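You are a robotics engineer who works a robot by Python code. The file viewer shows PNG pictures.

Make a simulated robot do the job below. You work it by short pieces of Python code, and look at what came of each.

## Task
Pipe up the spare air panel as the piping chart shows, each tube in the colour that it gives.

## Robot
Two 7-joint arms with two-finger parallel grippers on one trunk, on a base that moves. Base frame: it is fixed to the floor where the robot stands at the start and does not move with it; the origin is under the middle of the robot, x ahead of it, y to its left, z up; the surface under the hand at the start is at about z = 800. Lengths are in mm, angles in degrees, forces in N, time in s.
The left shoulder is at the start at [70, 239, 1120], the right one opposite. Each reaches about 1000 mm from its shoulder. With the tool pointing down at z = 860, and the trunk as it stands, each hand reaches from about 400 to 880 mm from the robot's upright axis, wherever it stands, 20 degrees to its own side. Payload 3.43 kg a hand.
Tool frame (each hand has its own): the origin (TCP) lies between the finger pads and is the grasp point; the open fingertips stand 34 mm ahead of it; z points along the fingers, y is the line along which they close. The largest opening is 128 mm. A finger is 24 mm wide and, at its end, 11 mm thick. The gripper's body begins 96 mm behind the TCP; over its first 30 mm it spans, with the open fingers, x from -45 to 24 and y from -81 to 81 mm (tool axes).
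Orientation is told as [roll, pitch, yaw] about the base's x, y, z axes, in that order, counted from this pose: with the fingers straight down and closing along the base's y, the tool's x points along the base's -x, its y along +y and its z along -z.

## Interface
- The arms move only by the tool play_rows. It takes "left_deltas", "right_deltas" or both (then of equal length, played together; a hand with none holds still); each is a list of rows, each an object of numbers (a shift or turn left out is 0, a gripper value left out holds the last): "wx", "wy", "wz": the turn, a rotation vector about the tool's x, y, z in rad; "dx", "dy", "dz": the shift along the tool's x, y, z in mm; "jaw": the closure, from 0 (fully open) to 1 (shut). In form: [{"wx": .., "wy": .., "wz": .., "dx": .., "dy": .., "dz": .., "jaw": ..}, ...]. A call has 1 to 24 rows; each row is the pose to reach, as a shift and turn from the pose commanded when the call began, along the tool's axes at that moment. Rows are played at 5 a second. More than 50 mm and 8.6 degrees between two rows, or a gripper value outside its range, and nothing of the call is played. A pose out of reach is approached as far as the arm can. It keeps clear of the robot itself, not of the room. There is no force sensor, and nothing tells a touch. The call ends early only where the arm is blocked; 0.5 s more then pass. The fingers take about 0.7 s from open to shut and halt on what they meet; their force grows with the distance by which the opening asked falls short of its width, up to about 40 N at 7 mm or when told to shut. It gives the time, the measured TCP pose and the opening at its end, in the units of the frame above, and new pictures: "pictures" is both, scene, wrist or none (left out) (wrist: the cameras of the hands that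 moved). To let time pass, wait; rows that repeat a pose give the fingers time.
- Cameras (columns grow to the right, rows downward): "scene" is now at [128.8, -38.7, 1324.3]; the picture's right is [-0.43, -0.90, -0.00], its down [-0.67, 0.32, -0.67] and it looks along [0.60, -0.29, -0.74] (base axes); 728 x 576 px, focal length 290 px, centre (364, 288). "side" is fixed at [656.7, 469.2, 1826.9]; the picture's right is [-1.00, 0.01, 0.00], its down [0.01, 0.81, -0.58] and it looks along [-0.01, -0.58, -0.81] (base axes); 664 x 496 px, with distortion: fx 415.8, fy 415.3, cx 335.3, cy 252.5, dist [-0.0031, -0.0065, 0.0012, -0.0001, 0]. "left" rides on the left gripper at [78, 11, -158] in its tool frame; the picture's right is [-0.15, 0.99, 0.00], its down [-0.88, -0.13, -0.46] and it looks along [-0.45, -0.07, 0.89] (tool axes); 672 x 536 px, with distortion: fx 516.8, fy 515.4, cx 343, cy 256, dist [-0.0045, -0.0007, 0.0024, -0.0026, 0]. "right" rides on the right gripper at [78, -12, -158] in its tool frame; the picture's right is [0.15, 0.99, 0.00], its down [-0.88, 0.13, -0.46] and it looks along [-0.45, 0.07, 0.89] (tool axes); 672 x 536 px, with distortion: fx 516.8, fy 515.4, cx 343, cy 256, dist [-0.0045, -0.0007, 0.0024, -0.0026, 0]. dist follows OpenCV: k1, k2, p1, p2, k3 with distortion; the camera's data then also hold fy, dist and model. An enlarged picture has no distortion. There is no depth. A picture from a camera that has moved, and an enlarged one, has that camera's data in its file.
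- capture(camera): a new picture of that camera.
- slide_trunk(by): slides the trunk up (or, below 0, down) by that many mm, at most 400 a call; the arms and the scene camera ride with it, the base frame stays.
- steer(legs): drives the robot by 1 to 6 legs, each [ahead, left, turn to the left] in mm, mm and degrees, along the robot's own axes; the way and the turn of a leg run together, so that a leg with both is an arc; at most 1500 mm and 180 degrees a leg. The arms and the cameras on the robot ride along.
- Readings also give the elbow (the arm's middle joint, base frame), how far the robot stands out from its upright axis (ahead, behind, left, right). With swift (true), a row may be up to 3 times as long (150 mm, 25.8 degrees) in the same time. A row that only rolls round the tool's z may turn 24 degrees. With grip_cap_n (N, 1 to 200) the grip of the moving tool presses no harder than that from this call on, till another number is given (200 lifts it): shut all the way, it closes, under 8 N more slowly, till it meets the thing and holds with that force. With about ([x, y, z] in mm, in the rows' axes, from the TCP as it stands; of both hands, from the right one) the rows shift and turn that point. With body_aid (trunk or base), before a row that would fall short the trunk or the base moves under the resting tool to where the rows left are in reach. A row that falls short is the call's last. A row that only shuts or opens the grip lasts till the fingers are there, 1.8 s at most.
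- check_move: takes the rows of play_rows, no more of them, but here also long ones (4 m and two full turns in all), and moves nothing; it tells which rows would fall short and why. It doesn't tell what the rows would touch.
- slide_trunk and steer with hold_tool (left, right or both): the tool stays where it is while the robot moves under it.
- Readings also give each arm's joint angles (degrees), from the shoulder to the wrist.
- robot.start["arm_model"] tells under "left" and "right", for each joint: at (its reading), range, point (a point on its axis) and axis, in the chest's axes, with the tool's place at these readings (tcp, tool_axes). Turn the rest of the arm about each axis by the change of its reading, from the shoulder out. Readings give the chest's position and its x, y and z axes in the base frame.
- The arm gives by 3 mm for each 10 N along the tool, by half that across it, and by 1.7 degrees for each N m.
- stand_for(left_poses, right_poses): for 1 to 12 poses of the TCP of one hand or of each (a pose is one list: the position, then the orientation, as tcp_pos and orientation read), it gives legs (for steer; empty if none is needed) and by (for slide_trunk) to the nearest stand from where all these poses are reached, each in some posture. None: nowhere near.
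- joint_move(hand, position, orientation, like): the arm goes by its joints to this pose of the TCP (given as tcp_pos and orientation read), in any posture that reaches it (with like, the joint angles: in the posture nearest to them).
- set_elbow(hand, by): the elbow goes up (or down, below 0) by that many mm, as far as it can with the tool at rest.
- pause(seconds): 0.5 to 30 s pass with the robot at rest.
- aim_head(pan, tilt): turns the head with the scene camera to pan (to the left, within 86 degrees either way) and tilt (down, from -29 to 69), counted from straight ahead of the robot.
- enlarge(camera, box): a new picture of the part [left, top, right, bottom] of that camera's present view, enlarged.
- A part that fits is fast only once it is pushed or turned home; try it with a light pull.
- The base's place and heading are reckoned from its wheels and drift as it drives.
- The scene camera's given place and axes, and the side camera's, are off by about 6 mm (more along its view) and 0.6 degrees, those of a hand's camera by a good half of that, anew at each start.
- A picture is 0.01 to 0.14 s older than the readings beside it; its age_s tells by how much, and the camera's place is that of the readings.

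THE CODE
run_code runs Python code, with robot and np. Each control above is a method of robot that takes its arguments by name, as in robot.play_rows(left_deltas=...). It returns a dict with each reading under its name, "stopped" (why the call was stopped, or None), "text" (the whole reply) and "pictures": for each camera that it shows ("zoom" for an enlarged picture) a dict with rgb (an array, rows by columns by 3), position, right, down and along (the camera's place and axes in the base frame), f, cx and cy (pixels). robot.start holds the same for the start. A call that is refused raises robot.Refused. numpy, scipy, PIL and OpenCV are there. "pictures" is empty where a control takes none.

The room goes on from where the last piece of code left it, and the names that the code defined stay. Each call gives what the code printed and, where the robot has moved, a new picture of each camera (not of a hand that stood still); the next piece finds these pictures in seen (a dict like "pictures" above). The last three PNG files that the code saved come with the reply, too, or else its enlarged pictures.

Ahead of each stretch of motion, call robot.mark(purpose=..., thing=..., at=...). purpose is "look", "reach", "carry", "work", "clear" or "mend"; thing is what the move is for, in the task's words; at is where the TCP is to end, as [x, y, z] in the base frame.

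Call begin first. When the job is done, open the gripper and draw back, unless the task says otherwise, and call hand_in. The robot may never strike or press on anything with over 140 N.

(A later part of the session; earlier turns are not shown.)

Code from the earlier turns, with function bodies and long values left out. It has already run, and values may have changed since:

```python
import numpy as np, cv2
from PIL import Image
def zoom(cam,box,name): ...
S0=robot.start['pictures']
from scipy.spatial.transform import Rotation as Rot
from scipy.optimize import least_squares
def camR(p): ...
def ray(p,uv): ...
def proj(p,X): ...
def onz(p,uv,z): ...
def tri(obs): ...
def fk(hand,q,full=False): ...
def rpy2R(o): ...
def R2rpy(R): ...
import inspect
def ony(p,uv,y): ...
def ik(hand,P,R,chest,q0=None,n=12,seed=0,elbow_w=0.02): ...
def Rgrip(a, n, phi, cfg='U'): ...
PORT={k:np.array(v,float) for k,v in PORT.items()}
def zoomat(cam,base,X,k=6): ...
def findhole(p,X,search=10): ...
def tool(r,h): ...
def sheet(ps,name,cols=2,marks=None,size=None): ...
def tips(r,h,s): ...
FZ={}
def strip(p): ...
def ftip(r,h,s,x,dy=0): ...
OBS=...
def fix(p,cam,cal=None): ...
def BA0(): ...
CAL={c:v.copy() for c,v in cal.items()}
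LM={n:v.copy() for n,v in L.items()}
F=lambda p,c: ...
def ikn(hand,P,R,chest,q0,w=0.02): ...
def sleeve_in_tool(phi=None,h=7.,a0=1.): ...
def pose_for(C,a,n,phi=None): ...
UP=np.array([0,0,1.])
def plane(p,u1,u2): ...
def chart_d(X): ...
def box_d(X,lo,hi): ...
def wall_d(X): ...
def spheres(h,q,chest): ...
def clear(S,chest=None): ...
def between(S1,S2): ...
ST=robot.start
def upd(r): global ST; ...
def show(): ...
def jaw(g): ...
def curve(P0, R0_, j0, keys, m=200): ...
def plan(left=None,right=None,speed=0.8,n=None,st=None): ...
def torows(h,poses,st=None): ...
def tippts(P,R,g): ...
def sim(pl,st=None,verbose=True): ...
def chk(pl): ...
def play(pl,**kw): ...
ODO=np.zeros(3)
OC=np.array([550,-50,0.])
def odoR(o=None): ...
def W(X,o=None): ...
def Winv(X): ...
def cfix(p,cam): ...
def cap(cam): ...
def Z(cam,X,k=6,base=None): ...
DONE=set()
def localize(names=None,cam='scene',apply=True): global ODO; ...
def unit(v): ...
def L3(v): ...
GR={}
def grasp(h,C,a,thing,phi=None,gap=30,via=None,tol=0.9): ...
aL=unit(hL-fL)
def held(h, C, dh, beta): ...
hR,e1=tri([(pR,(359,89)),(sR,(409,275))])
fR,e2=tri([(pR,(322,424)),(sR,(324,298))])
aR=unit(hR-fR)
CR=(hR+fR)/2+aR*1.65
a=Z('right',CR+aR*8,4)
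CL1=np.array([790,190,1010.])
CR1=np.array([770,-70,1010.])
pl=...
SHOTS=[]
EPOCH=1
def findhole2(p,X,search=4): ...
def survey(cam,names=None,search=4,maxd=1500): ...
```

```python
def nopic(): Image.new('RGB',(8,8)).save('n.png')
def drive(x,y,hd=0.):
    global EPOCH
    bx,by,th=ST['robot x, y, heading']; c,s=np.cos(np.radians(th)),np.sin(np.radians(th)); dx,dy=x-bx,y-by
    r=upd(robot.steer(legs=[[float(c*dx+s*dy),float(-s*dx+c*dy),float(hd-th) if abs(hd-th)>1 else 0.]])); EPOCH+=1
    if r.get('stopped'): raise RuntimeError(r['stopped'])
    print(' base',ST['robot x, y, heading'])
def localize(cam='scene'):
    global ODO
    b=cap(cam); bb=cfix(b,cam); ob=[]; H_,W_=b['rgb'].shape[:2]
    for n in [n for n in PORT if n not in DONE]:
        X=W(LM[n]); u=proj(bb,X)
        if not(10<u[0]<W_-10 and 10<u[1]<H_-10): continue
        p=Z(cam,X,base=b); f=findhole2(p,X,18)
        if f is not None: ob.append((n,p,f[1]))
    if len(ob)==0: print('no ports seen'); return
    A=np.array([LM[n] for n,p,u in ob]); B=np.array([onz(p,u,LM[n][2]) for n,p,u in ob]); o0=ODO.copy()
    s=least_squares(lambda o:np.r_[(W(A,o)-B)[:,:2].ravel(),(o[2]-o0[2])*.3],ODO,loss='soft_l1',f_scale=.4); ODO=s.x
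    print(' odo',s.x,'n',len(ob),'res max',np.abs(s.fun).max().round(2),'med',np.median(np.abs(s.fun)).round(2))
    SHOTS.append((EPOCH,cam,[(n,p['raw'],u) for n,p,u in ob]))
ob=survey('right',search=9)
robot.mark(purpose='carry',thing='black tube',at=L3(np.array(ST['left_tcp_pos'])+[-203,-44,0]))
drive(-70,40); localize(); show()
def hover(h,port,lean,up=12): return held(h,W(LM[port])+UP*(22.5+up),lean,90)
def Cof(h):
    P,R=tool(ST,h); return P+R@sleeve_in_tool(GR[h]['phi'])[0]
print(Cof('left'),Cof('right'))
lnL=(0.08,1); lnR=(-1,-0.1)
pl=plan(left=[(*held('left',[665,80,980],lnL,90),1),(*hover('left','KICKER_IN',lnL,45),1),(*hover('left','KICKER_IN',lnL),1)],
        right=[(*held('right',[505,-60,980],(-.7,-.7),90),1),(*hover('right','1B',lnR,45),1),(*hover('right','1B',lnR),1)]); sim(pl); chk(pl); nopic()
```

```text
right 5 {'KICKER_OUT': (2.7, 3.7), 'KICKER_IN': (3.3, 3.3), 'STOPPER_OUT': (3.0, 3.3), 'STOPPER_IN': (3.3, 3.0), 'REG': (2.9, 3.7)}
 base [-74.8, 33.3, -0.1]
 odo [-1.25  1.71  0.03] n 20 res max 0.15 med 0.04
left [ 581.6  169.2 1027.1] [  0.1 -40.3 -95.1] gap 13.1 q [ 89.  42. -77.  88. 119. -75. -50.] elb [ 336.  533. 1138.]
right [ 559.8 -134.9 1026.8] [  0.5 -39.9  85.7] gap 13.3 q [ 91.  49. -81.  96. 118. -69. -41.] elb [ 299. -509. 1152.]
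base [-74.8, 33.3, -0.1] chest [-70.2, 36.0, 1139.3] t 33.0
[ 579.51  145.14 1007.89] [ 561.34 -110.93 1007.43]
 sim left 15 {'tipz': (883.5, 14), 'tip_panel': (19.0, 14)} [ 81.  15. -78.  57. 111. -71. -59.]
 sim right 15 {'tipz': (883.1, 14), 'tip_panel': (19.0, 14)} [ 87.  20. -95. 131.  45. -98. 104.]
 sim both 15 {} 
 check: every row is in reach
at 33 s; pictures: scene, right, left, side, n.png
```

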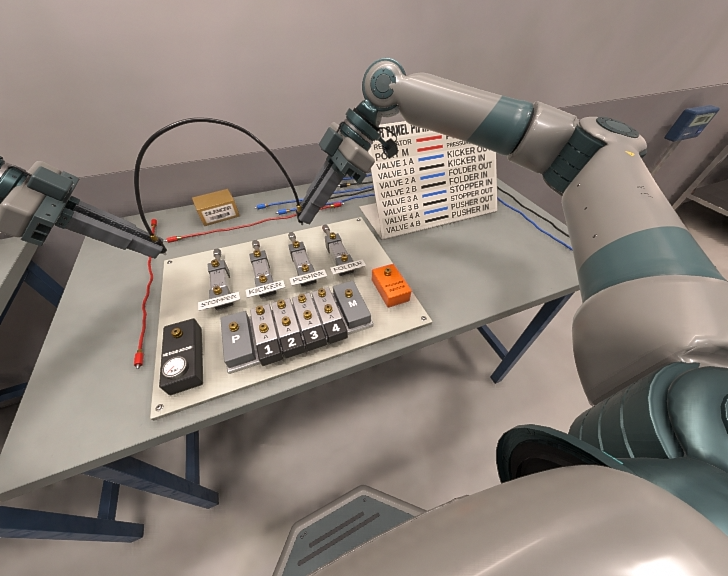

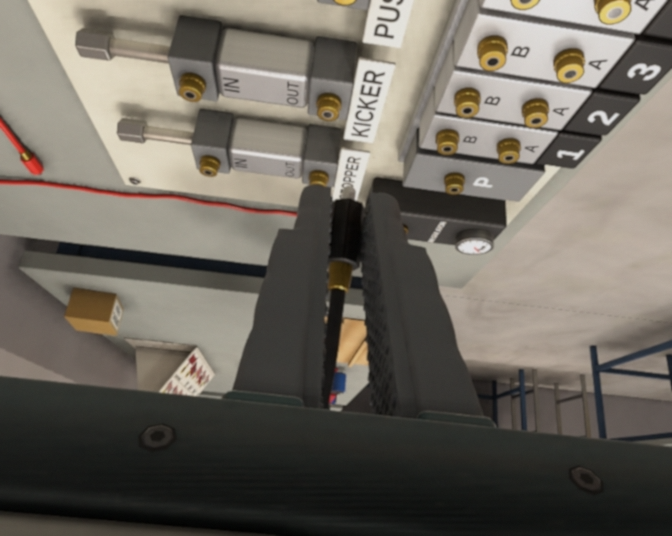

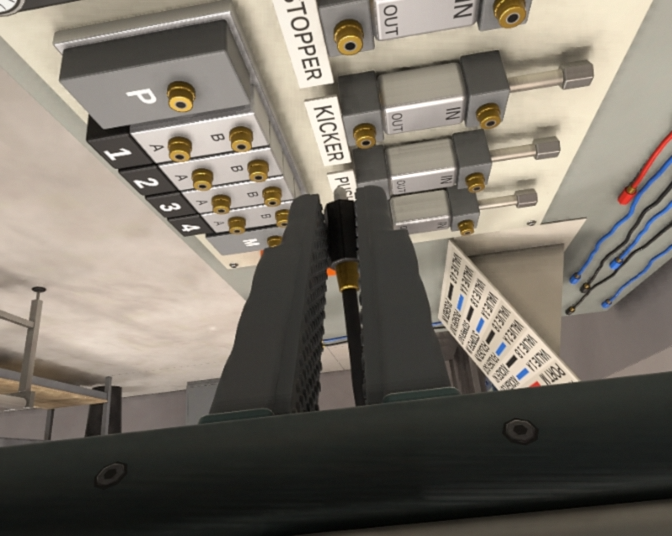

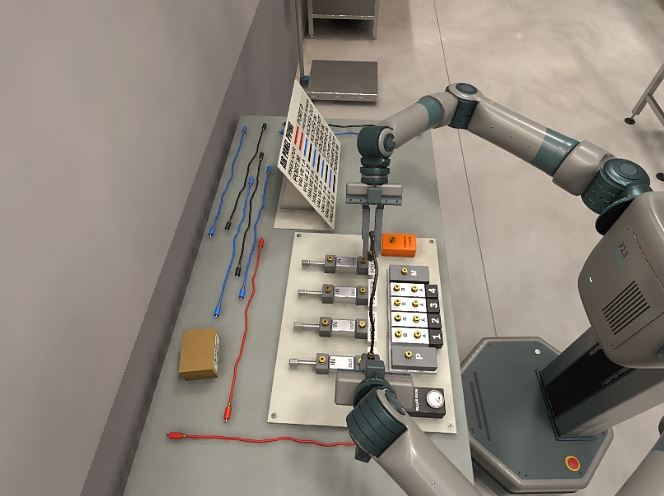

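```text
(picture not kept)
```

```python
survey('left',search=8); survey('right',search=8)
robot.mark(purpose='carry',thing='black tube to valve 1 B and KICKER IN',at=L3(pl['left'][-1][0]))
play(pl); show()
survey('left',search=8); survey('right',search=8)
def views(h,port,cams=('scene','side'),name='a.png'):
    X=W(LM[port]); V=[Z(h,X+UP*12,5)]+[Z(c,X+UP*12) for c in cams]; return V
def crop(p,X,half,scale):
    u=proj(p,X); H_,W_=p['rgb'].shape[:2]; l=int(np.clip(u[0]-half,0,W_-2*half)); t=int(np.clip(u[1]-half,0,H_-2*half))
    q=dict(p); q['rgb']=cv2.resize(p['rgb'][t:t+2*half,l:l+2*half],None,fx=scale,fy=scale,interpolation=cv2.INTER_CUBIC)
    q['f']=p['f']*scale; q['cx']=(p['cx']-l+.5)*scale-.5; q['cy']=(p['cy']-t+.5)*scale-.5; return q
def look(h,port,cams=('scene','side')):
    X=W(LM[port])+UP*12; V=[crop(Z(h,X,6),X,240,1)]
    for c in cams: V.append(crop(Z(c,X),X,80,3))
    return V
def stem(h):
    P,R=tool(ST,h); s,a=sleeve_in_tool(GR[h]['phi']); return P+R@(s+19.7*a)
VL=look('left','KICKER_IN'); VR=look('right','1B')
sheet(VL+VR,'a.png',3,[[W(LM['KICKER_IN']),stem('left')]]*3+[[W(LM['1B']),stem('right')]]*3)
```

```text
left 14 {'FOLDER_IN': (-2.1, 1.4), 'PUSHER_IN': (-2.2, 1.6), 'KICKER_OUT': (-1.9, 1.6), 'KICKER_IN': (-2.5, 2.0), 'STOPPER_OUT': (-2.0, 2.3), 'STOPPER_IN': (-2.9, 2.7), 'P': (-1.0, 1.7), '1B': (-1.4, 1.8), '2B': (-1.5, 1.6), '3B': (-1.5, 1.4), '1A': (-1.1, 1.7), '2A': (-1.2, 1.4), '3A': (-1.2, 1.2), '4A': (-1.2, 1.0)}
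right 10 {'KICKER_OUT': (2.8, 1.5), 'KICKER_IN': (3.8, 1.5), 'STOPPER_IN': (3.4, 1.3), 'P': (1.8, 1.4), '1B': (2.1, 1.8), '2B': (2.0, 2.0), '3B': (2.0, 2.3), '1A': (1.7, 1.8), '2A': (1.6, 2.0), '3A': (1.3, 2.3)}
  left err [-0.01  0.72  0.72] 0.4 gap 13.1
  right err [ 1.14 -2.23  0.05] 0.28 gap 13.3
left [678.7  15.2 918. ] [  0.4 -40.1 -94.6] gap 13.1 q [ 82.  17. -79.  59. 112. -69. -58.] elb [ 411.  366. 1093.]
right [469.   19.6 916.9] [  0.  -39.8   5.9] gap 13.3 q [ 88.  20. -96. 131.  45. -97. 105.] elb [ 407. -319. 1129.]
base [-74.7, 33.3, -0.1] chest [-70.7, 36.1, 1145.7] t 36.6
left 7 {'PUSHER_OUT': (-1.0, 1.9), 'KICKER_OUT': (-0.9, 2.4), 'KICKER_IN': (-1.7, 2.4), 'M': (-0.4, 1.7), 'SENSOR': (-0.7, 1.6), '3B': (-0.7, 2.5), '4B': (-0.8, 2.3)}
right 9 {'PUSHER_OUT': (3.8, -1.4), 'PUSHER_IN': (3.6, -1.2), 'KICKER_IN': (2.9, -0.9), 'P': (2.4, -0.9), '1B': (2.7, -0.8), '2B': (3.1, -0.8), '3B': (3.7, -1.0), '1A': (2.7, -0.8), '2A': (3.2, -0.7)}
at 37 s; pictures: scene, right, left, side, a.png
```

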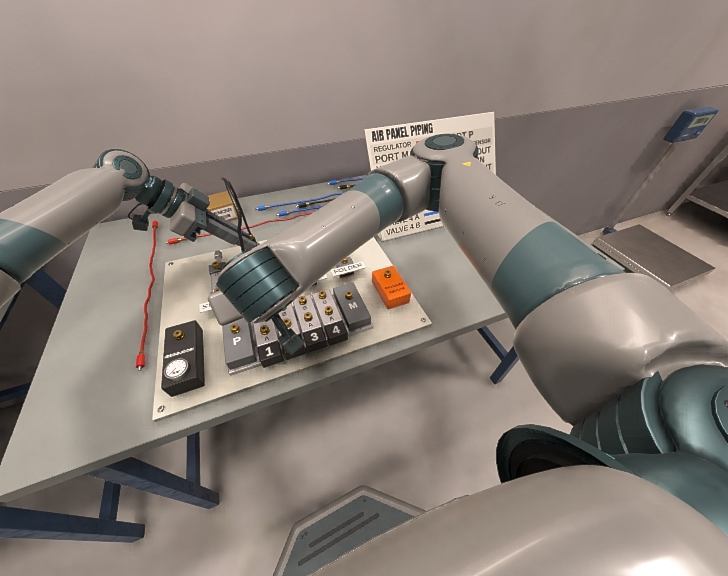

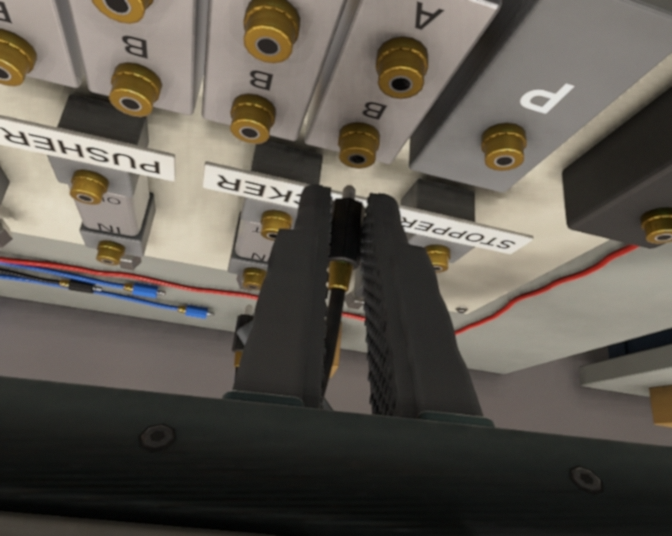

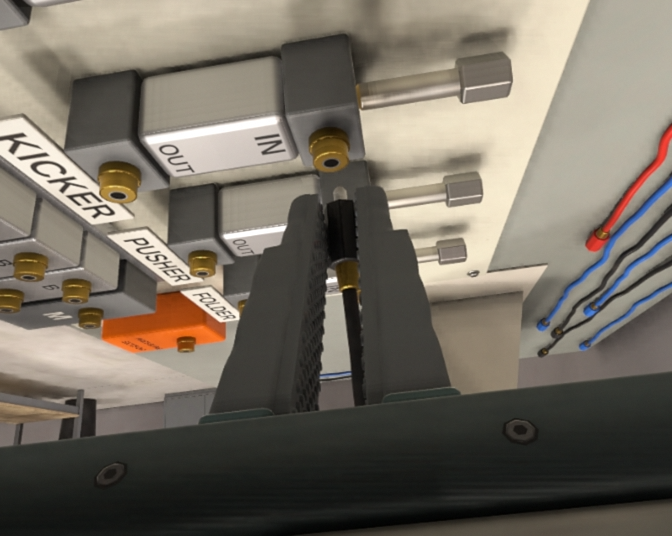

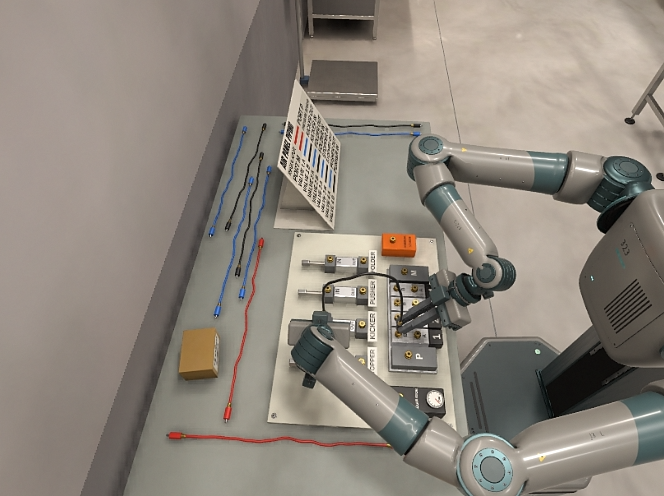

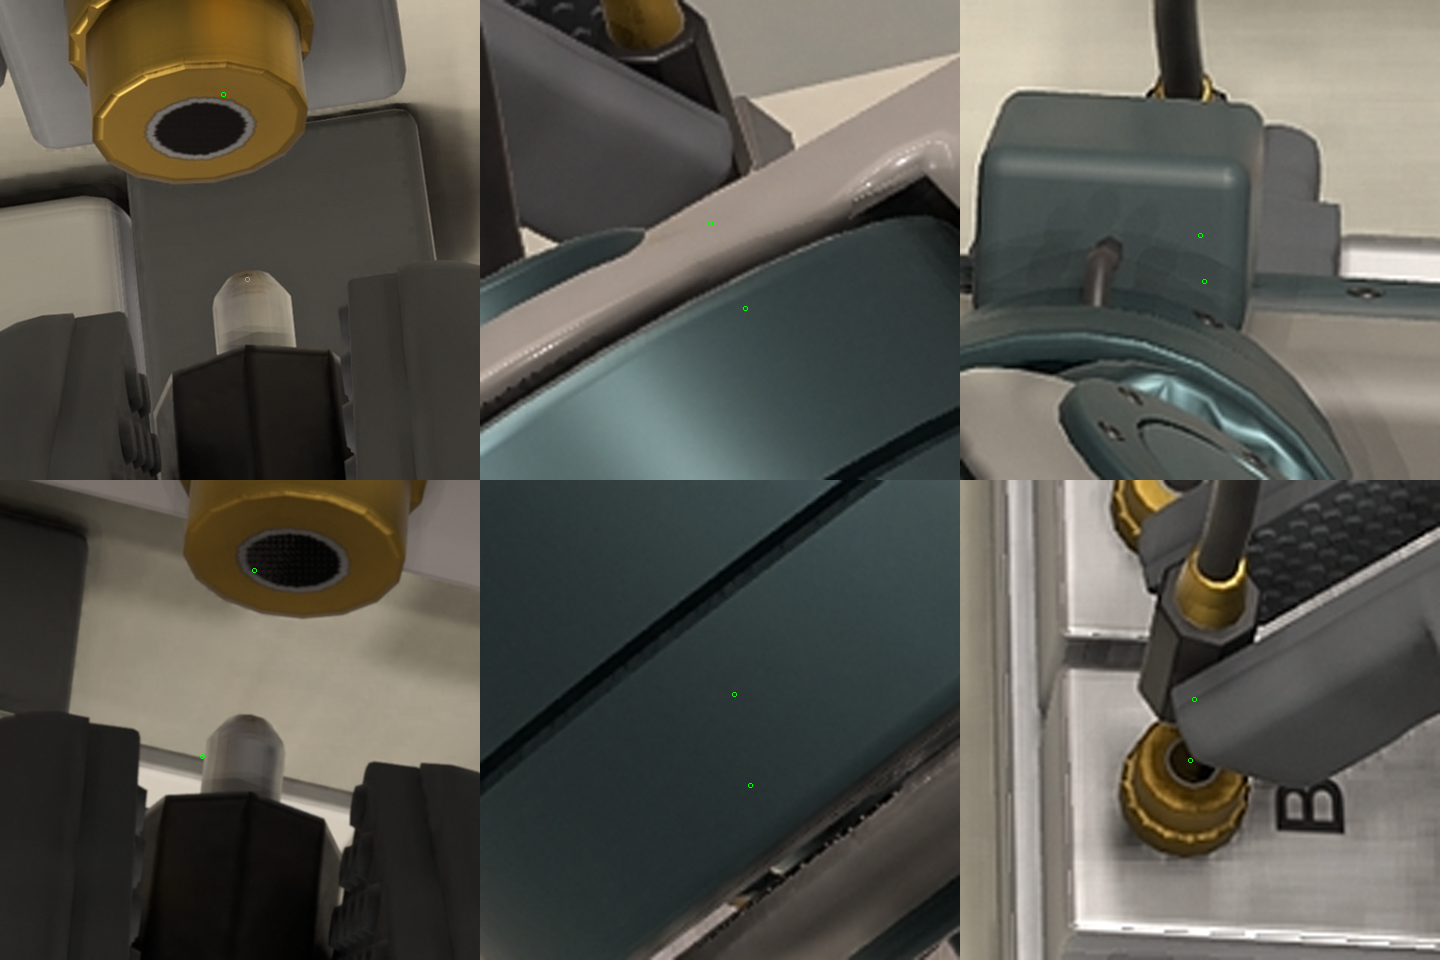

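```python
for h,V in(('left',VL),('right',VR)):
    P,R=tool(ST,h); raw=V[0]['raw']; print(h,'cam in tool',R.T@(raw['position']-P),(camR(raw)@R).round(4).tolist())
    P0,R0_=tool(robot.start,h); raw0=S0[h]; print('   start',R0_.T@(raw0['position']-P0),(camR(raw0)@R0_).round(4).tolist())
    print('  pads',proj(V[0],[ftip(ST,h,s,11.5) for s in(-1,1)]))
r=robot.capture(camera='left'); print({k:v for k,v in r.items() if k not in('pictures','text')}); nopic()
```

```text
left cam in tool [  77.3    11.85 -157.58] [[-0.1461, 0.9893, 0.0008], [-0.8798, -0.1296, -0.4573], [-0.4523, -0.0675, 0.8893]]
   start [  78.21   11.34 -157.24] [[-0.1453, 0.9894, -0.0007], [-0.8815, -0.1298, -0.4541], [-0.4493, -0.0654, 0.891]]
  pads [[133.93 285.64]
 [334.6  256.58]]
right cam in tool [  77.81  -10.73 -159.32] [[0.145, 0.9894, -0.0021], [-0.8805, 0.1281, -0.4564], [-0.4513, 0.068, 0.8898]]
   start [  77.45  -13.48 -158.41] [[0.1477, 0.989, -0.0016], [-0.8793, 0.1305, -0.4581], [-0.4529, 0.0691, 0.8889]]
  pads [[109.62 255.44]
 [317.02 282.73]]
{'stopped': None, 'taken': ''}
at 37 s; pictures: n.png
```

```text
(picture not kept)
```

```python
SH0=[(0,c,[(n,p,u)]) for c,n,p,u in OBS]
def BA(verbose=True,fixLM=False):
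    global CAL,LM,ODO
    shots=SH0+SHOTS; names=list(LM); cams=list(CAL); eps=sorted({e for e,_,_ in shots if e>0})
    rows=[(cams.index(c),e,names.index(n),p,u,k) for k,(e,c,ob) in enumerate(shots) for n,p,u in ob]
    ci=np.array([r[0] for r in rows]); ei=np.array([0 if (r[1]==0 or cams[r[0]]=='side') else eps.index(r[1])+1 for r in rows]); li=np.array([r[2] for r in rows]); ki=np.array([r[5] for r in rows])
    Rs=np.array([camR(r[3]) for r in rows]); Ps=np.array([r[3]['position'] for r in rows]); xy=np.array([[(r[4][0]-r[3]['cx'])/r[3]['f'],(r[4][1]-r[3]['cy'])/r[3]['f']] for r in rows])
    nl=len(names)
    def unpack(x): return x[:24].reshape(4,6),x[24:24+3*nl].reshape(nl,3),np.vstack([np.zeros(3),x[24+3*nl:].reshape(-1,3)])
    L0=np.array([LM[n] for n in names]); isport=np.array([n in PORT for n in names])
    def f(x):
        c,Lm,o=unpack(x); X=Lm[li]-OC; th=np.radians(o[ei,2])
        X=np.stack([np.cos(th)*X[:,0]-np.sin(th)*X[:,1]+o[ei,0],np.sin(th)*X[:,0]+np.cos(th)*X[:,1]+o[ei,1],X[:,2]],1)+OC
        v=np.einsum('nij,nj->ni',Rs,X-Ps)-c[ci,:3]; v=np.einsum('nij,nj->ni',Rot.from_rotvec(np.radians(c[:,3:])).as_matrix()[ci],v)
        r=(v[:,:2]/v[:,2:]-xy)*v[:,2:]
        zp=Lm[isport,2]; zs=Lm[~isport,2]
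        return np.r_[r.ravel()/.25,(c/np.array([3.5,3.5,6,.4,.4,.4])/np.array([1,1,.6,.6])[:,None]).ravel(),(zp-zp.mean())/.3,(zs-zs.mean())/.2,(o[1:]/[10,10,1]).ravel()]
    x0=np.r_[np.concatenate([CAL[c] for c in cams]),L0.ravel(),np.zeros(3*len(eps))]
    s=least_squares(f,x0,loss='soft_l1',f_scale=2); c,Lm,o=unpack(s.x); r=s.fun[:2*len(rows)].reshape(-1,2)*.25
    CAL={k:c[i] for i,k in enumerate(cams)}; print('LM shift',(Lm-L0)[isport].mean(0),'z',Lm[isport,2].mean().round(2),Lm[isport,2].std().round(2)); LM={n:Lm[i] for i,n in enumerate(names)}
    if EPOCH in eps: ODO=o[eps.index(EPOCH)+1]
    for k in cams: print(k,CAL[k],'rms',np.sqrt((r[ci==cams.index(k)]**2).mean()).round(2))
    if verbose:
        print('odo',o)
        for k,(e,cm,ob) in enumerate(shots):
            if e>0: print(e,cm,len(ob),r[ki==k].mean(0),r[ki==k].std(0))
BA()
```

```text
LM shift [-0.86  0.94  2.35] z 865.6 0.26
scene [ 1.12 -3.91 -0.35 -0.24 -0.34  0.27] rms 0.09
side [-2.88  2.33 -6.38 -0.28 -0.27 -0.26] rms 0.11
left [ 2.62 -2.02 -2.89  0.2   0.34 -0.18] rms 0.24
right [-0.37  0.26  3.2  -0.2   0.22  0.03] rms 0.39
odo [[ 0.    0.    0.  ]
 [ 0.97  1.89  0.11]
 [-1.18  1.82  0.01]]
1 left 15 [-0.26  0.02] [0.33 0.15]
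1 scene 20 [ 0.04 -0.02] [0.05 0.06]
1 side 12 [-0.01 -0.04] [0.11 0.08]
1 right 5 [-0.79 -0.61] [0.26 0.29]
2 scene 20 [-0.05  0.03] [0.1 0.1]
2 left 14 [0.18 0.14] [0.16 0.13]
2 right 10 [0.26 0.12] [0.08 0.15]
2 left 7 [ 0.07 -0.31] [0.06 0.1 ]
2 right 9 [-0.07  0.08] [0.05 0.19]
at 37 s; pictures: none, as the robot has not moved
```

```python
MS={'left':[],'right':[]}
def addM(h,raw,st):
    P,R=tool(st,h); s=(R.T@(raw['position']-P),camR(raw)@R)
    if all(np.abs(s[0]-o[0]).max()>1e-3 for o in MS[h]): MS[h].append(s)
for h,V in(('left',VL),('right',VR)): addM(h,S0[h],robot.start); addM(h,V[0]['raw'],ST)
NOM={'left':np.array([78,11,-158.]),'right':np.array([78,-12,-158.])}
def getM(h):
    p=(NOM[h]*6+sum(s[0] for s in MS[h]))/(6+len(MS[h])); return p,Rot.from_matrix([s[1] for s in MS[h]]).mean().as_matrix()
def toolc(h,raw=None):
    raw=raw or cap(h); addM(h,raw,ST); p,Rm=getM(h); R=camR(raw).T@Rm; return np.array(raw['position'])-R@p,R
TOBS=[]  # (hand, normalised xy, tool point, sigma)
def nxy(p,u): return np.array([(u[0]-p['cx'])/p['f'],(u[1]-p['cy'])/p['f']])
for (cam,h,s),us in {('left','left',-1):[(352,125),(448,428)],('left','left',1):[(257,124),(259,458)],('right','right',-1):[(390,152),(392,500)],('right','right',1):[(332,143),(235,452)]}.items():
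    for x,u in zip((11.5,-11.5),us): TOBS.append((h,nxy(FZ[(cam,h,s)],u),np.array([x,s*64.2,33.7])))
TOBS+=[('left',nxy(VL[0],(238.5,297)),np.array([11.5,0,33.7])),('right',nxy(VR[0],(253,267.5)),np.array([11.5,0,33.7]))]
def tres(c):
    out=[]
    for h,xy,X in TOBS:
        p,Rm=getM(h); k=c[h]; v=Rot.from_rotvec(np.radians(k[3:])).as_matrix()@(Rm@(X-p)-k[:3]); out.append((v[:2]/v[2]-xy)*v[2])
    return np.array(out)
print(tres(CAL))
src=inspect.getsource(BA) if False else None
def BA(verbose=True):
    global CAL,LM,ODO
    shots=SH0+SHOTS; names=list(LM); cams=list(CAL); eps=sorted({e for e,_,_ in shots if e>0})
    rows=[(cams.index(c),e,names.index(n),p,u,k) for k,(e,c,ob) in enumerate(shots) for n,p,u in ob]
    ci=np.array([r[0] for r in rows]); ei=np.array([0 if (r[1]==0 or cams[r[0]]=='side') else eps.index(r[1])+1 for r in rows]); li=np.array([r[2] for r in rows]); ki=np.array([r[5] for r in rows])
    Rs=np.array([camR(r[3]) for r in rows]); Ps=np.array([r[3]['position'] for r in rows]); xy=np.array([nxy(r[3],r[4]) for r in rows]); nl=len(names)
    def unpack(x): return x[:24].reshape(4,6),x[24:24+3*nl].reshape(nl,3),np.vstack([np.zeros(3),x[24+3*nl:].reshape(-1,3)])
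    L0=np.array([LM[n] for n in names]); isport=np.array([n in PORT for n in names])
    def f(x):
        c,Lm,o=unpack(x); X=Lm[li]-OC; th=np.radians(o[ei,2])
        X=np.stack([np.cos(th)*X[:,0]-np.sin(th)*X[:,1]+o[ei,0],np.sin(th)*X[:,0]+np.cos(th)*X[:,1]+o[ei,1],X[:,2]],1)+OC
        v=np.einsum('nij,nj->ni',Rs,X-Ps)-c[ci,:3]; v=np.einsum('nij,nj->ni',Rot.from_rotvec(np.radians(c[:,3:])).as_matrix()[ci],v)
        r=(v[:,:2]/v[:,2:]-xy)*v[:,2:]; zp=Lm[isport,2]; zs=Lm[~isport,2]
        return np.r_[r.ravel()/.25,(c/np.array([3.5,3.5,6,.4,.4,.4])/np.array([1,1,.6,.6])[:,None]).ravel(),(zp-zp.mean())/.1,(zs-zs.mean())/.2,(o[1:]/[10,10,1]).ravel(),tres(dict(zip(cams,c))).ravel()/.3]
    x0=np.r_[np.concatenate([CAL[c] for c in cams]),L0.ravel(),np.zeros(3*len(eps))]
    s=least_squares(f,x0,loss='soft_l1',f_scale=2); c,Lm,o=unpack(s.x); r=s.fun[:2*len(rows)].reshape(-1,2)*.25
    CAL={k:c[i] for i,k in enumerate(cams)}; print('LM shift',(Lm-L0)[isport].mean(0),'z',Lm[isport,2].mean().round(2),Lm[isport,2].std().round(2)); LM={n:Lm[i] for i,n in enumerate(names)}
    if EPOCH in eps: ODO=o[eps.index(EPOCH)+1]
    for k in cams: print(k,CAL[k],'rms',np.sqrt((r[ci==cams.index(k)]**2).mean()).round(2))
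    if verbose:
        print('odo',o,'\ntips',tres(CAL).round(1).tolist())
        for k,(e,cm,ob) in enumerate(shots):
            if e>0: print(e,cm,len(ob),r[ki==k].mean(0),r[ki==k].std(0))
BA(); nopic()
```

```text
[[ 0.76 -0.4 ]
 [ 0.74 -0.93]
 [-2.04 -0.03]
 [-1.98 -0.85]
 [ 0.63 -2.14]
 [ 0.42 -3.02]
 [-0.53 -1.78]
 [-0.57 -2.04]
 [-0.66 -0.32]
 [ 0.1  -1.99]]
LM shift [-0.47 -0.49 -1.69] z 863.92 0.08
scene [ 1.42 -2.7   1.41 -0.22 -0.35  0.24] rms 0.09
side [-2.6   2.44 -3.46 -0.25 -0.28 -0.27] rms 0.09
left [ 2.13 -2.71 -1.3   0.12  0.36 -0.18] rms 0.27
right [-0.97 -1.52  3.63 -0.19  0.11 -0.1 ] rms 0.49
odo [[ 0.    0.    0.  ]
 [ 1.14  2.08  0.1 ]
 [-1.16  1.87  0.  ]] 
tips [[0.8, 0.4], [0.8, 0.1], [-1.0, 0.7], [-0.9, 0.0], [0.6, -0.3], [0.4, -1.1], [-0.3, -0.2], [-0.3, -0.4], [-0.1, 0.5], [0.3, -0.3]]
1 left 15 [-0.25  0.02] [0.28 0.08]
1 scene 20 [ 0.04 -0.02] [0.06 0.09]
1 side 12 [-0.02 -0.03] [0.07 0.08]
1 right 5 [-0.72 -0.93] [0.11 0.18]
2 scene 20 [-0.08 -0.01] [0.12 0.07]
2 left 14 [0.22 0.12] [0.17 0.21]
2 right 10 [0.51 0.17] [0.05 0.18]
2 left 7 [-0.04 -0.59] [0.05 0.06]
2 right 9 [-0.29  0.2 ] [0.18 0.15]
at 37 s; pictures: n.png
```

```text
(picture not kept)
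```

```python
def refix(p):
    q=dict(p); t=cfix(p['raw'],p['cam'])
    for k in('position','right','down','along'): q[k]=t[k]
    return q
def snap(p,u,X):
    o,d_=ray(p,u); return o+d_*((X-o)@d_)
def circ(C,a,r,n=32):
    a=unit(a); e=unit(np.cross(a,[.3,.5,.81])); f_=np.cross(a,e); t=np.linspace(0,2*np.pi,n+1); return C+r*(np.outer(np.cos(t),e)+np.outer(np.sin(t),f_))
def overlay(p,plugs=(),ports=()):
    q=dict(p); im=np.ascontiguousarray(p['rgb']).copy()
    def dr(X,col): cv2.polylines(im,[np.round(proj(p,X)*8).astype(np.int32)],False,col,1,cv2.LINE_AA,3)
    for C,a in plugs:
        for s,r in((19.7,2.8),(13,7.8),(-13,7.8),(-23,3.9)): dr(circ(C+a*s,a,r),(0,255,0))
    for X in ports: dr(circ(X,UP,4),(0,255,255))
    q['rgb']=im; return q
def inhand(h,V,u_stem):
    # stem shoulder on the camera ray, at the known distance from the finger corner
    P,R=toolc(h,V['raw']); s,a=sleeve_in_tool(GR[h]['phi']); o,d_=ray(V,u_stem); aw=R@a; nw=np.cross(R[:,1],aw); S=P+R@(s+19.7*a)
    X=o+d_*((S-o)@nw)/(d_@nw); GR[h]['stem']=R.T@(X-P); print(h,'stem in tool',GR[h]['stem'],'da',((X-S)@aw).round(2)); return X,aw
def portat(V,port):
    X=W(LM[port]); f=findhole2(V,X,6)
    if f is None: print('port not seen'); return X
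    Y=snap(V,f[1],X); print(' port',port,'seen-map',Y-X); return Y
VL=[refix(v) for v in VL]; VR=[refix(v) for v in VR]
SL,aLw=inhand('left',VL[0],(252,299.5)); SR,aRw=inhand('right',VR[0],(244.5,273.5))
HL=portat(VL[0],'KICKER_IN'); HR=portat(VR[0],'1B')
print('left port-stem',HL-SL,aLw,'right',HR-SR,aRw)
a=overlay(crop(Z('left',SL-aLw*18,3.5),SL-aLw*18,240,1),[(SL-19.7*aLw,aLw)],[HL]); b=overlay(crop(Z('right',SR-aRw*18,3.5),SR-aRw*18,240,1),[(SR-19.7*aRw,aRw)],[HR])
c=overlay(crop(Z('scene',SL+UP*20),SL+UP*20,80,3),[(SL-19.7*aLw,aLw)],[HL]); e=overlay(VR[2],[(SR-19.7*aRw,aRw)],[HR])
sheet([a,c,b,e],'a.png',2)
```

```text
left stem in tool [ 7.22  0.23 46.01] da 0.86
right stem in tool [ 6.59  0.07 45.26] da -0.12
 port KICKER_IN seen-map [-0.08 -0.32  0.5 ]
 port 1B seen-map [-0.16  0.14 -0.19]
left port-stem [ -2.26   0.72 -14.13] [ 0. -0. -1.] right [ -1.67   1.76 -15.03] [-0.  0. -1.]
at 37 s; pictures: a.png
```

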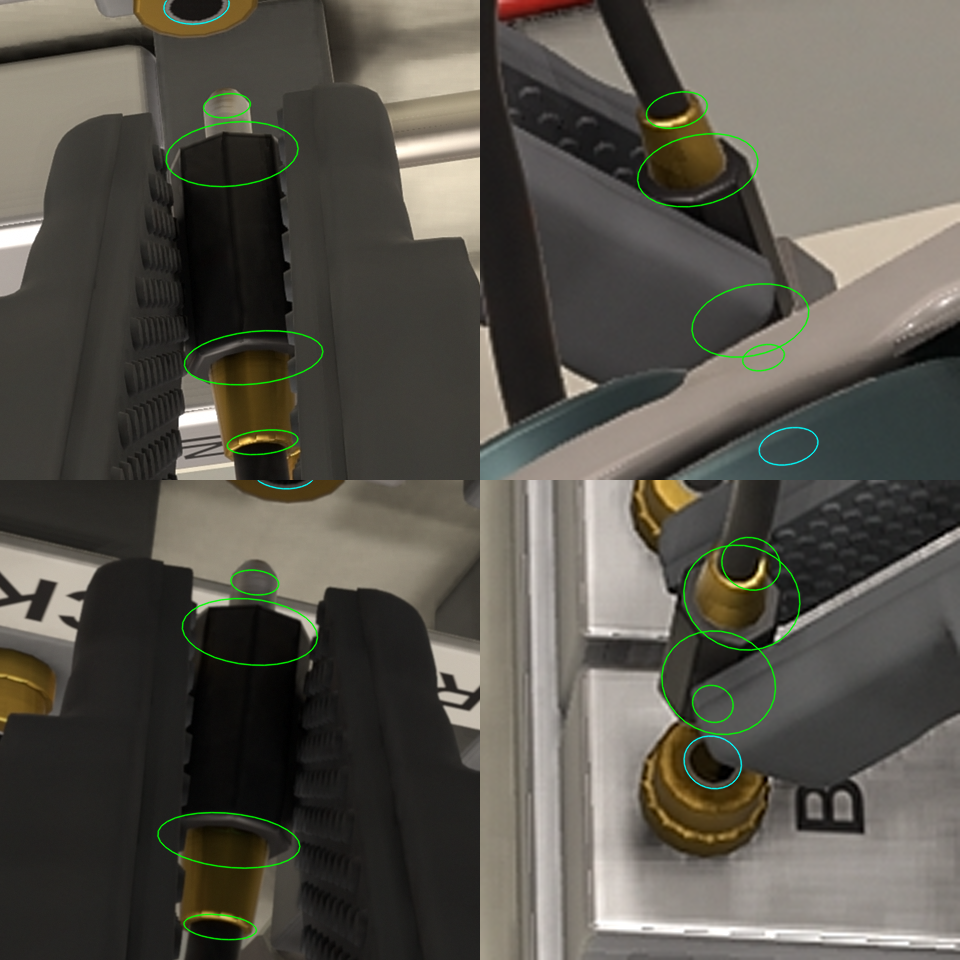

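```python
def shift(paths,j=None,**kw):
    # paths: {hand:[world offsets]}; relative to the commanded pose
    rows={}
    for h,ps in paths.items():
        R=tool(ST,h)[1]; rows[h+'_deltas']=[dict(zip(('dx','dy','dz'),map(float,R.T@np.array(p,float)))) for p in ps]
    r=upd(robot.play_rows(**rows,**kw))
    if r.get('stopped'): raise RuntimeError(r['stopped'])
    return r
def alongray(h,V,amount):
    P,R=toolc(h,V['raw']); S=P+R@GR[h]['stem']; S=S+unit(S-V['position'])*amount; GR[h]['stem']=R.T@(S-P); return S
SL=alongray('left',VL[0],-1.2); SR=alongray('right',VR[0],1.9)
dL=HL-SL+UP*5; dR=HR-SR+UP*5; print(dL,dR)
robot.mark(purpose='carry',thing='black tube to valve 1 B and KICKER IN',at=L3(np.array(ST['left_tcp_pos'])+dL))
shift({'left':[dL*[.8,.8,.5],dL,dL],'right':[dR*[.8,.8,.5],dR,dR]})
def state(h,port,cams):
    V=look(h,port,cams); P,R=toolc(h,V[0]['raw']); S=P+R@GR[h]['stem']; aw=R@sleeve_in_tool(GR[h]['phi'])[1]; Hh=portat(V[0],port)
    print(h,'port-stem',Hh-S,'axis',aw); return [overlay(v,[(S-19.7*aw,aw)],[Hh]) for v in V],Hh-S
oL,dL=state('left','KICKER_IN',('scene',)); oR,dR=state('right','1B',('side',)); sheet(oL+oR,'a.png',2)
```

```text
[-2.41 -0.31 -9.73] [-3.28  1.47 -9.06]
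 port KICKER_IN seen-map [ 0.81 -0.01 -0.18]
left port-stem [ 0.3  -0.23 -4.36] axis [ 0. -0. -1.]
 port 1B seen-map [ 0.21 -1.75 -0.12]
right port-stem [-0.71 -2.2  -5.24] axis [-0. -0. -1.]
at 38 s; pictures: scene, right, left, side, a.png
```

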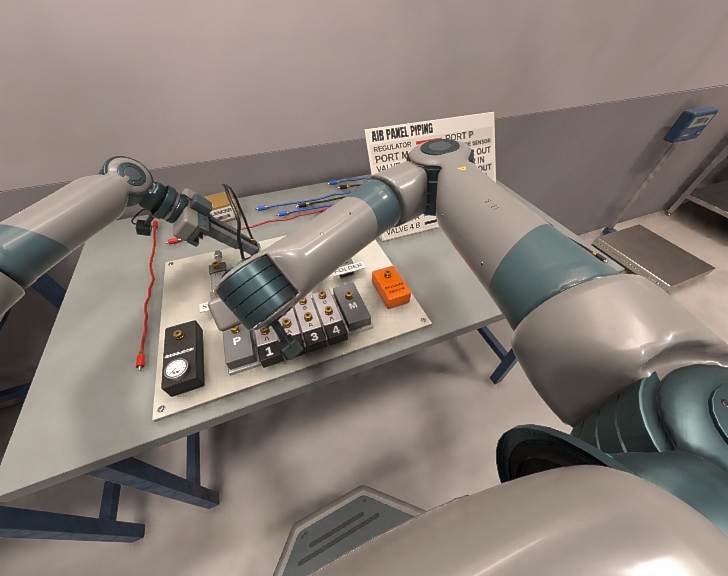

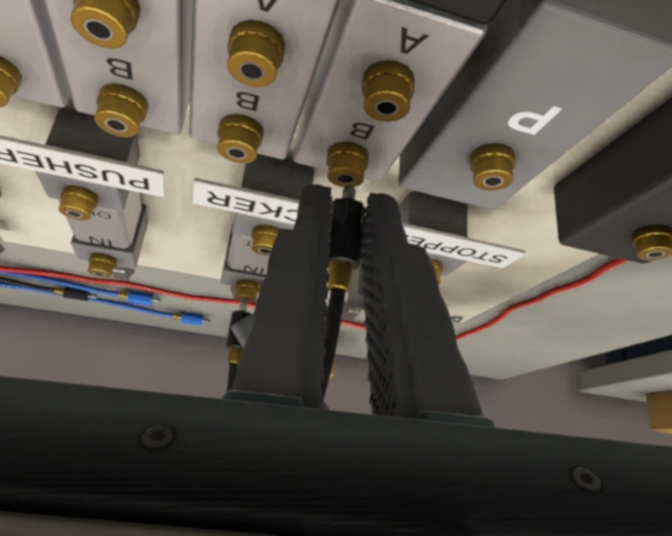

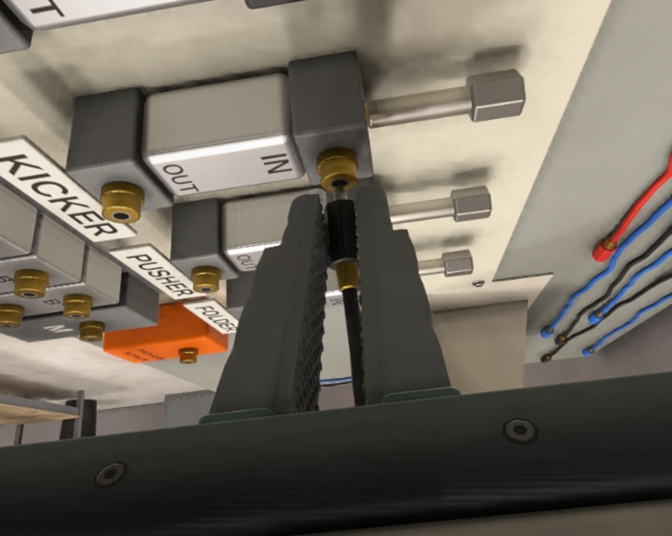

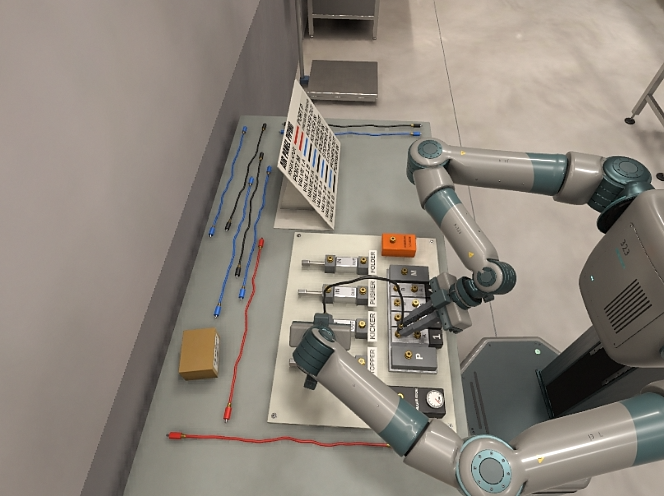

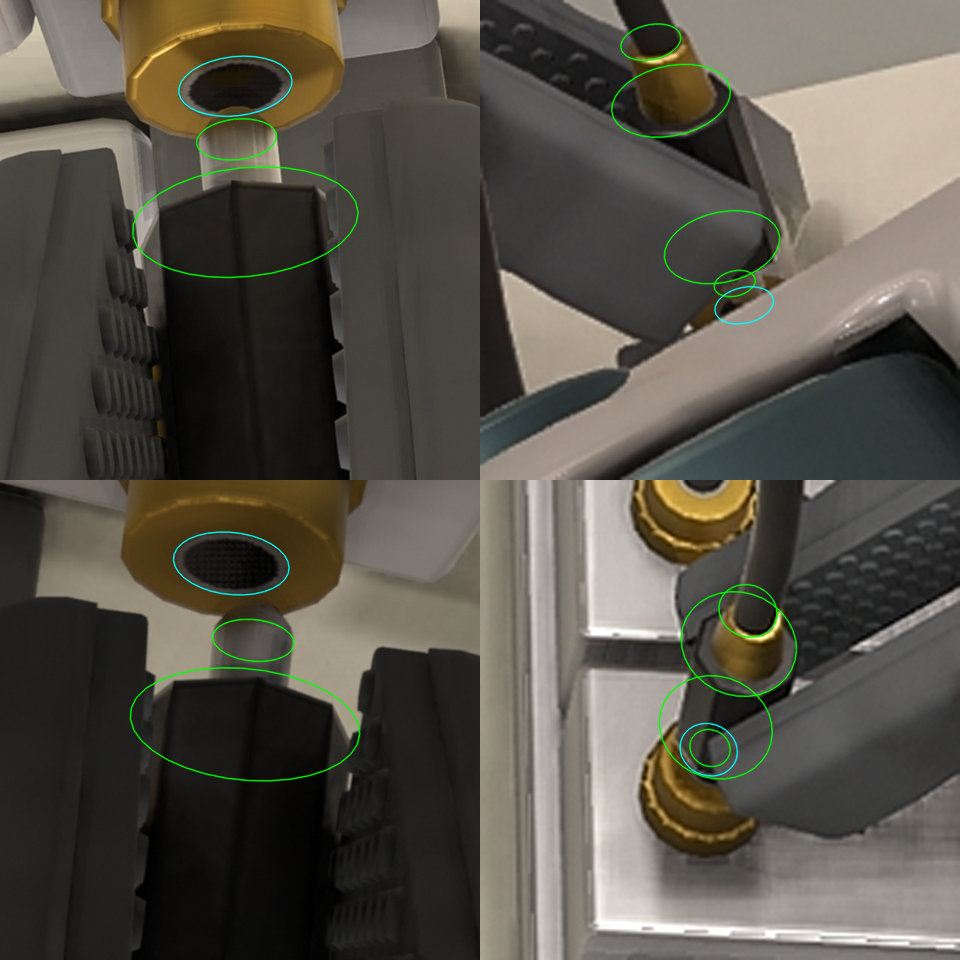

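```python
robot.mark(purpose='work',thing='black tube into KICKER IN',at=L3(np.array(ST['left_tcp_pos'])+[0,0,-11]))
shift({'left':[[0,0,-4],[0,0,-8],[0,0,-12],[0,0,-15],[0,0,-15]],'right':[[-.3,-2.2,0]]*5})
oL,dL=state('left','KICKER_IN',('scene',)); oR,dR=state('right','1B',('side',)); sheet(oL+oR,'a.png',2); show()
```

```text
port not seen
left port-stem [ 0.15 -1.36  5.03] axis [ 0.   -0.01 -1.  ]
 port 1B seen-map [ 0.61 -0.96  0.7 ]
right port-stem [ 0.62 -0.39 -5.73] axis [-0. -0. -1.]
left [676.3  15.6 896.9] [  0.4 -40.5 -94.7] gap 13.1 q [ 80.  17. -79.  59. 111. -68. -60.] elb [ 410.  362. 1080.]
right [465.4  21.8 909.2] [ -0.1 -39.7   5.9] gap 13.3 q [ 87.  19. -97. 131.  44. -97. 105.] elb [ 409. -320. 1123.]
base [-74.7, 33.3, -0.1] chest [-70.9, 34.8, 1145.9] t 39.4
at 39 s; pictures: scene, left, side, a.png
```

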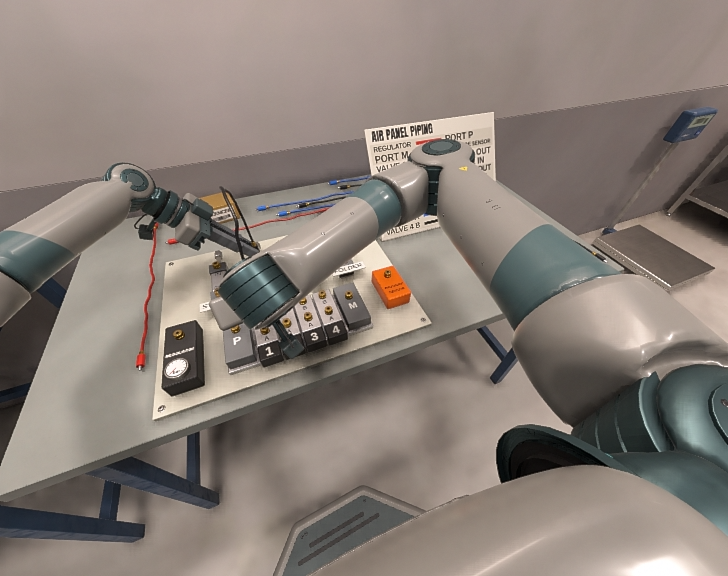

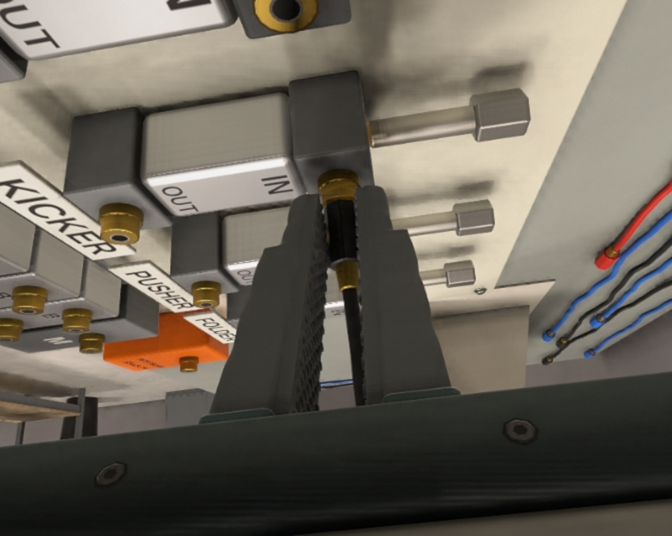

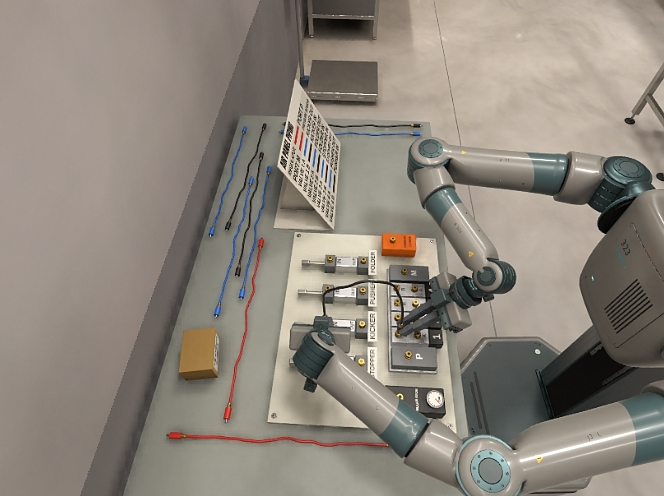

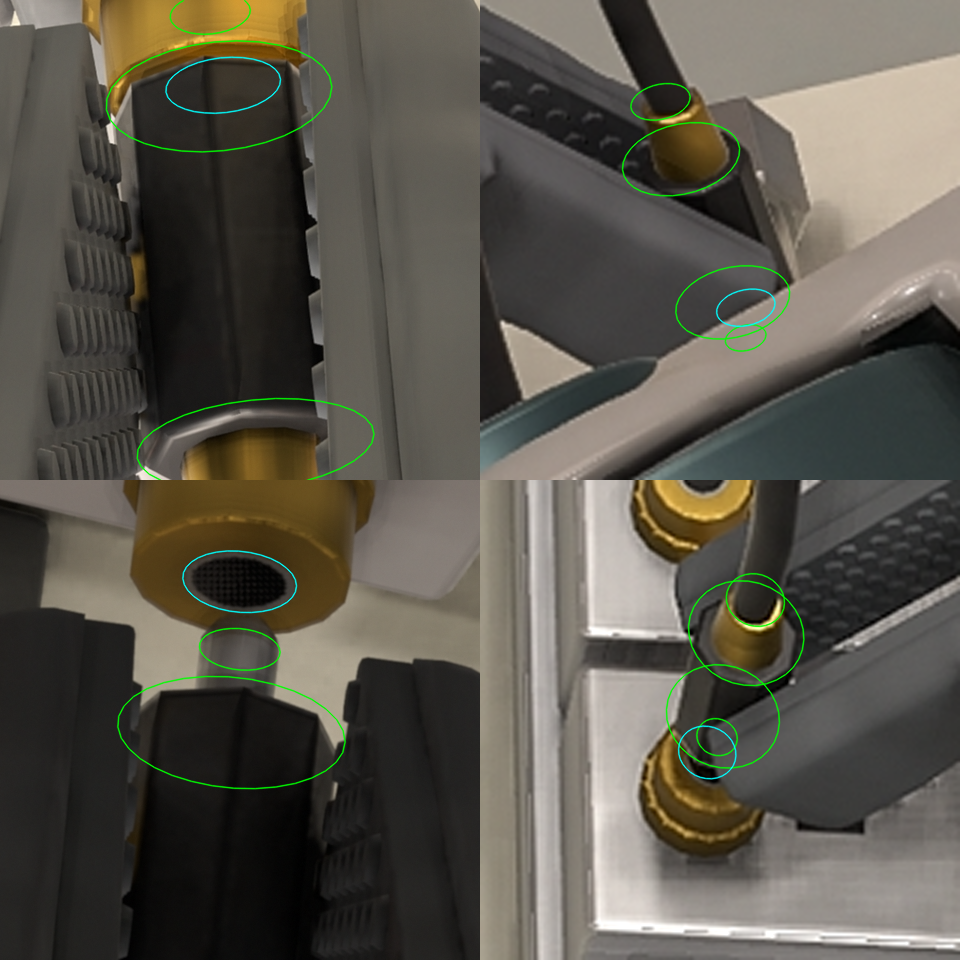

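```python
def junction(h):
    P,R=toolc(h); s,a=sleeve_in_tool(GR[h]['phi']); X=P+R@(s+14*a); return crop(Z(h,X,6),X,160,1)
j0=junction('left')
robot.mark(purpose='work',thing='black tube into valve 1 B',at=L3(np.array(ST['right_tcp_pos'])+[0,0,-11]))
shift({'right':[[.3,0,-4],[.3,0,-8],[.3,0,-12],[.3,0,-16],[.3,0,-16]],'left':[[0,0,3],[0,0,6],[0,0,8],[0,0,8.5],[0,0,8.5]]})
j1=junction('left'); j2=junction('right'); sheet([j0,j1,j2],'a.png',3); show()
```

```text
left [676.4  13.1 898.7] [  0.  -39.5 -94.5] gap 13.1 q [ 80.  16. -79.  59. 110. -69. -59.] elb [ 412.  366. 1080.]
right [465.6  20.8 896.3] [  0.  -40.6   5.7] gap 13.3 q [ 86.  19. -98. 131.  41. -97. 106.] elb [ 408. -316. 1111.]
base [-74.7, 33.3, -0.1] chest [-71.7, 34.3, 1146.9] t 40.8
at 41 s; pictures: scene, right, side, a.png
```

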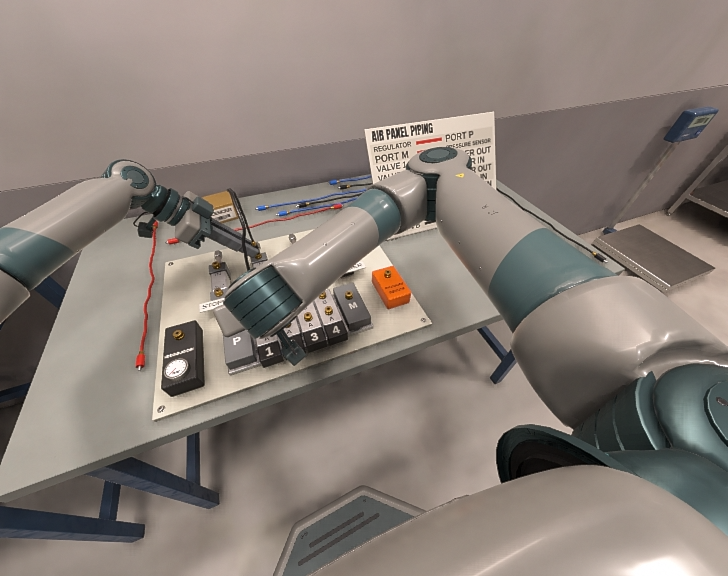

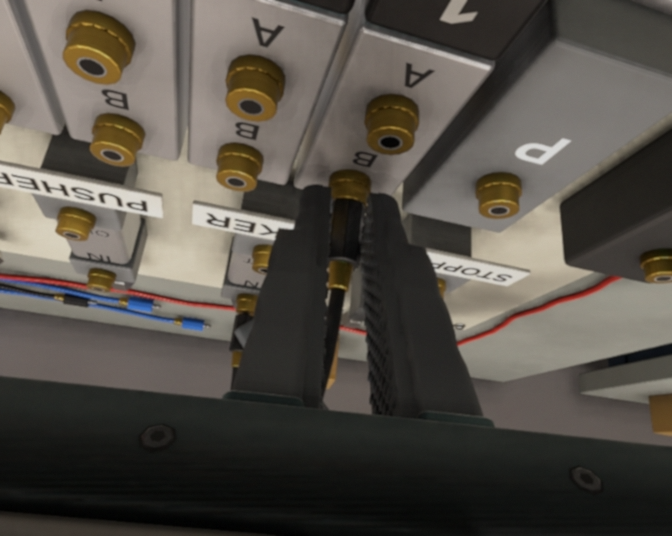

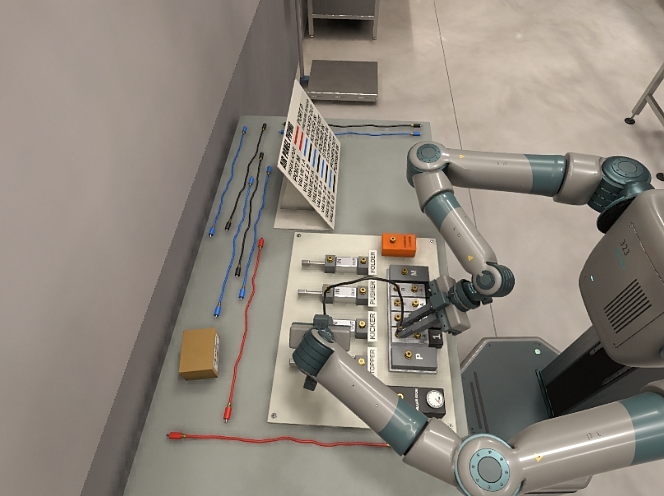

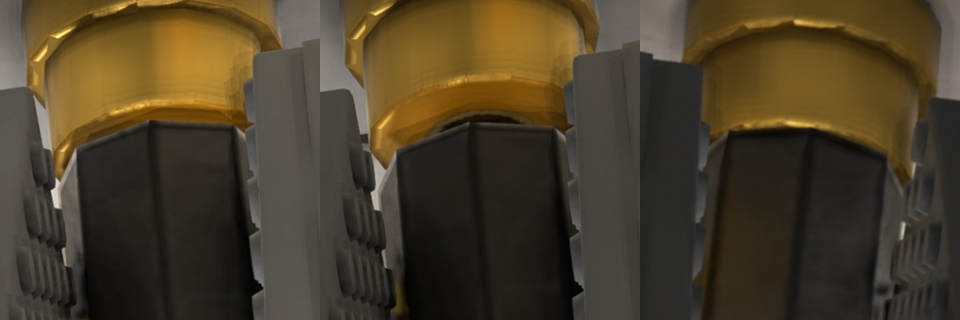

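```python
robot.mark(purpose='work',thing='black tube into KICKER IN',at=L3(np.array(ST['left_tcp_pos'])+[0,0,-3]))
shift({'left':[[0,0,-4],[0,0,-8],[0,0,-11],[0,0,-12],[0,0,-12]],'right':[[0,0,3],[0,0,6],[0,0,7.5],[0,0,8],[0,0,8]]})
j3=junction('left'); j4=junction('right'); sheet([j0,j3,j2,j4],'a.png',4); show()
```

```text
left [677.3  16.  895.7] [  0.1 -40.7 -94.8] gap 13.1 q [ 79.  16. -78.  58. 111. -69. -60.] elb [ 412.  362. 1073.]
right [466.5  21.7 896.4] [  0.2 -39.6   5.9] gap 13.3 q [ 86.  20. -98. 131.  42. -96. 105.] elb [ 406. -320. 1112.]
base [-74.7, 33.4, -0.1] chest [-70.2, 37.0, 1145.9] t 42.0
at 42 s; pictures: scene, left, side, a.png
```

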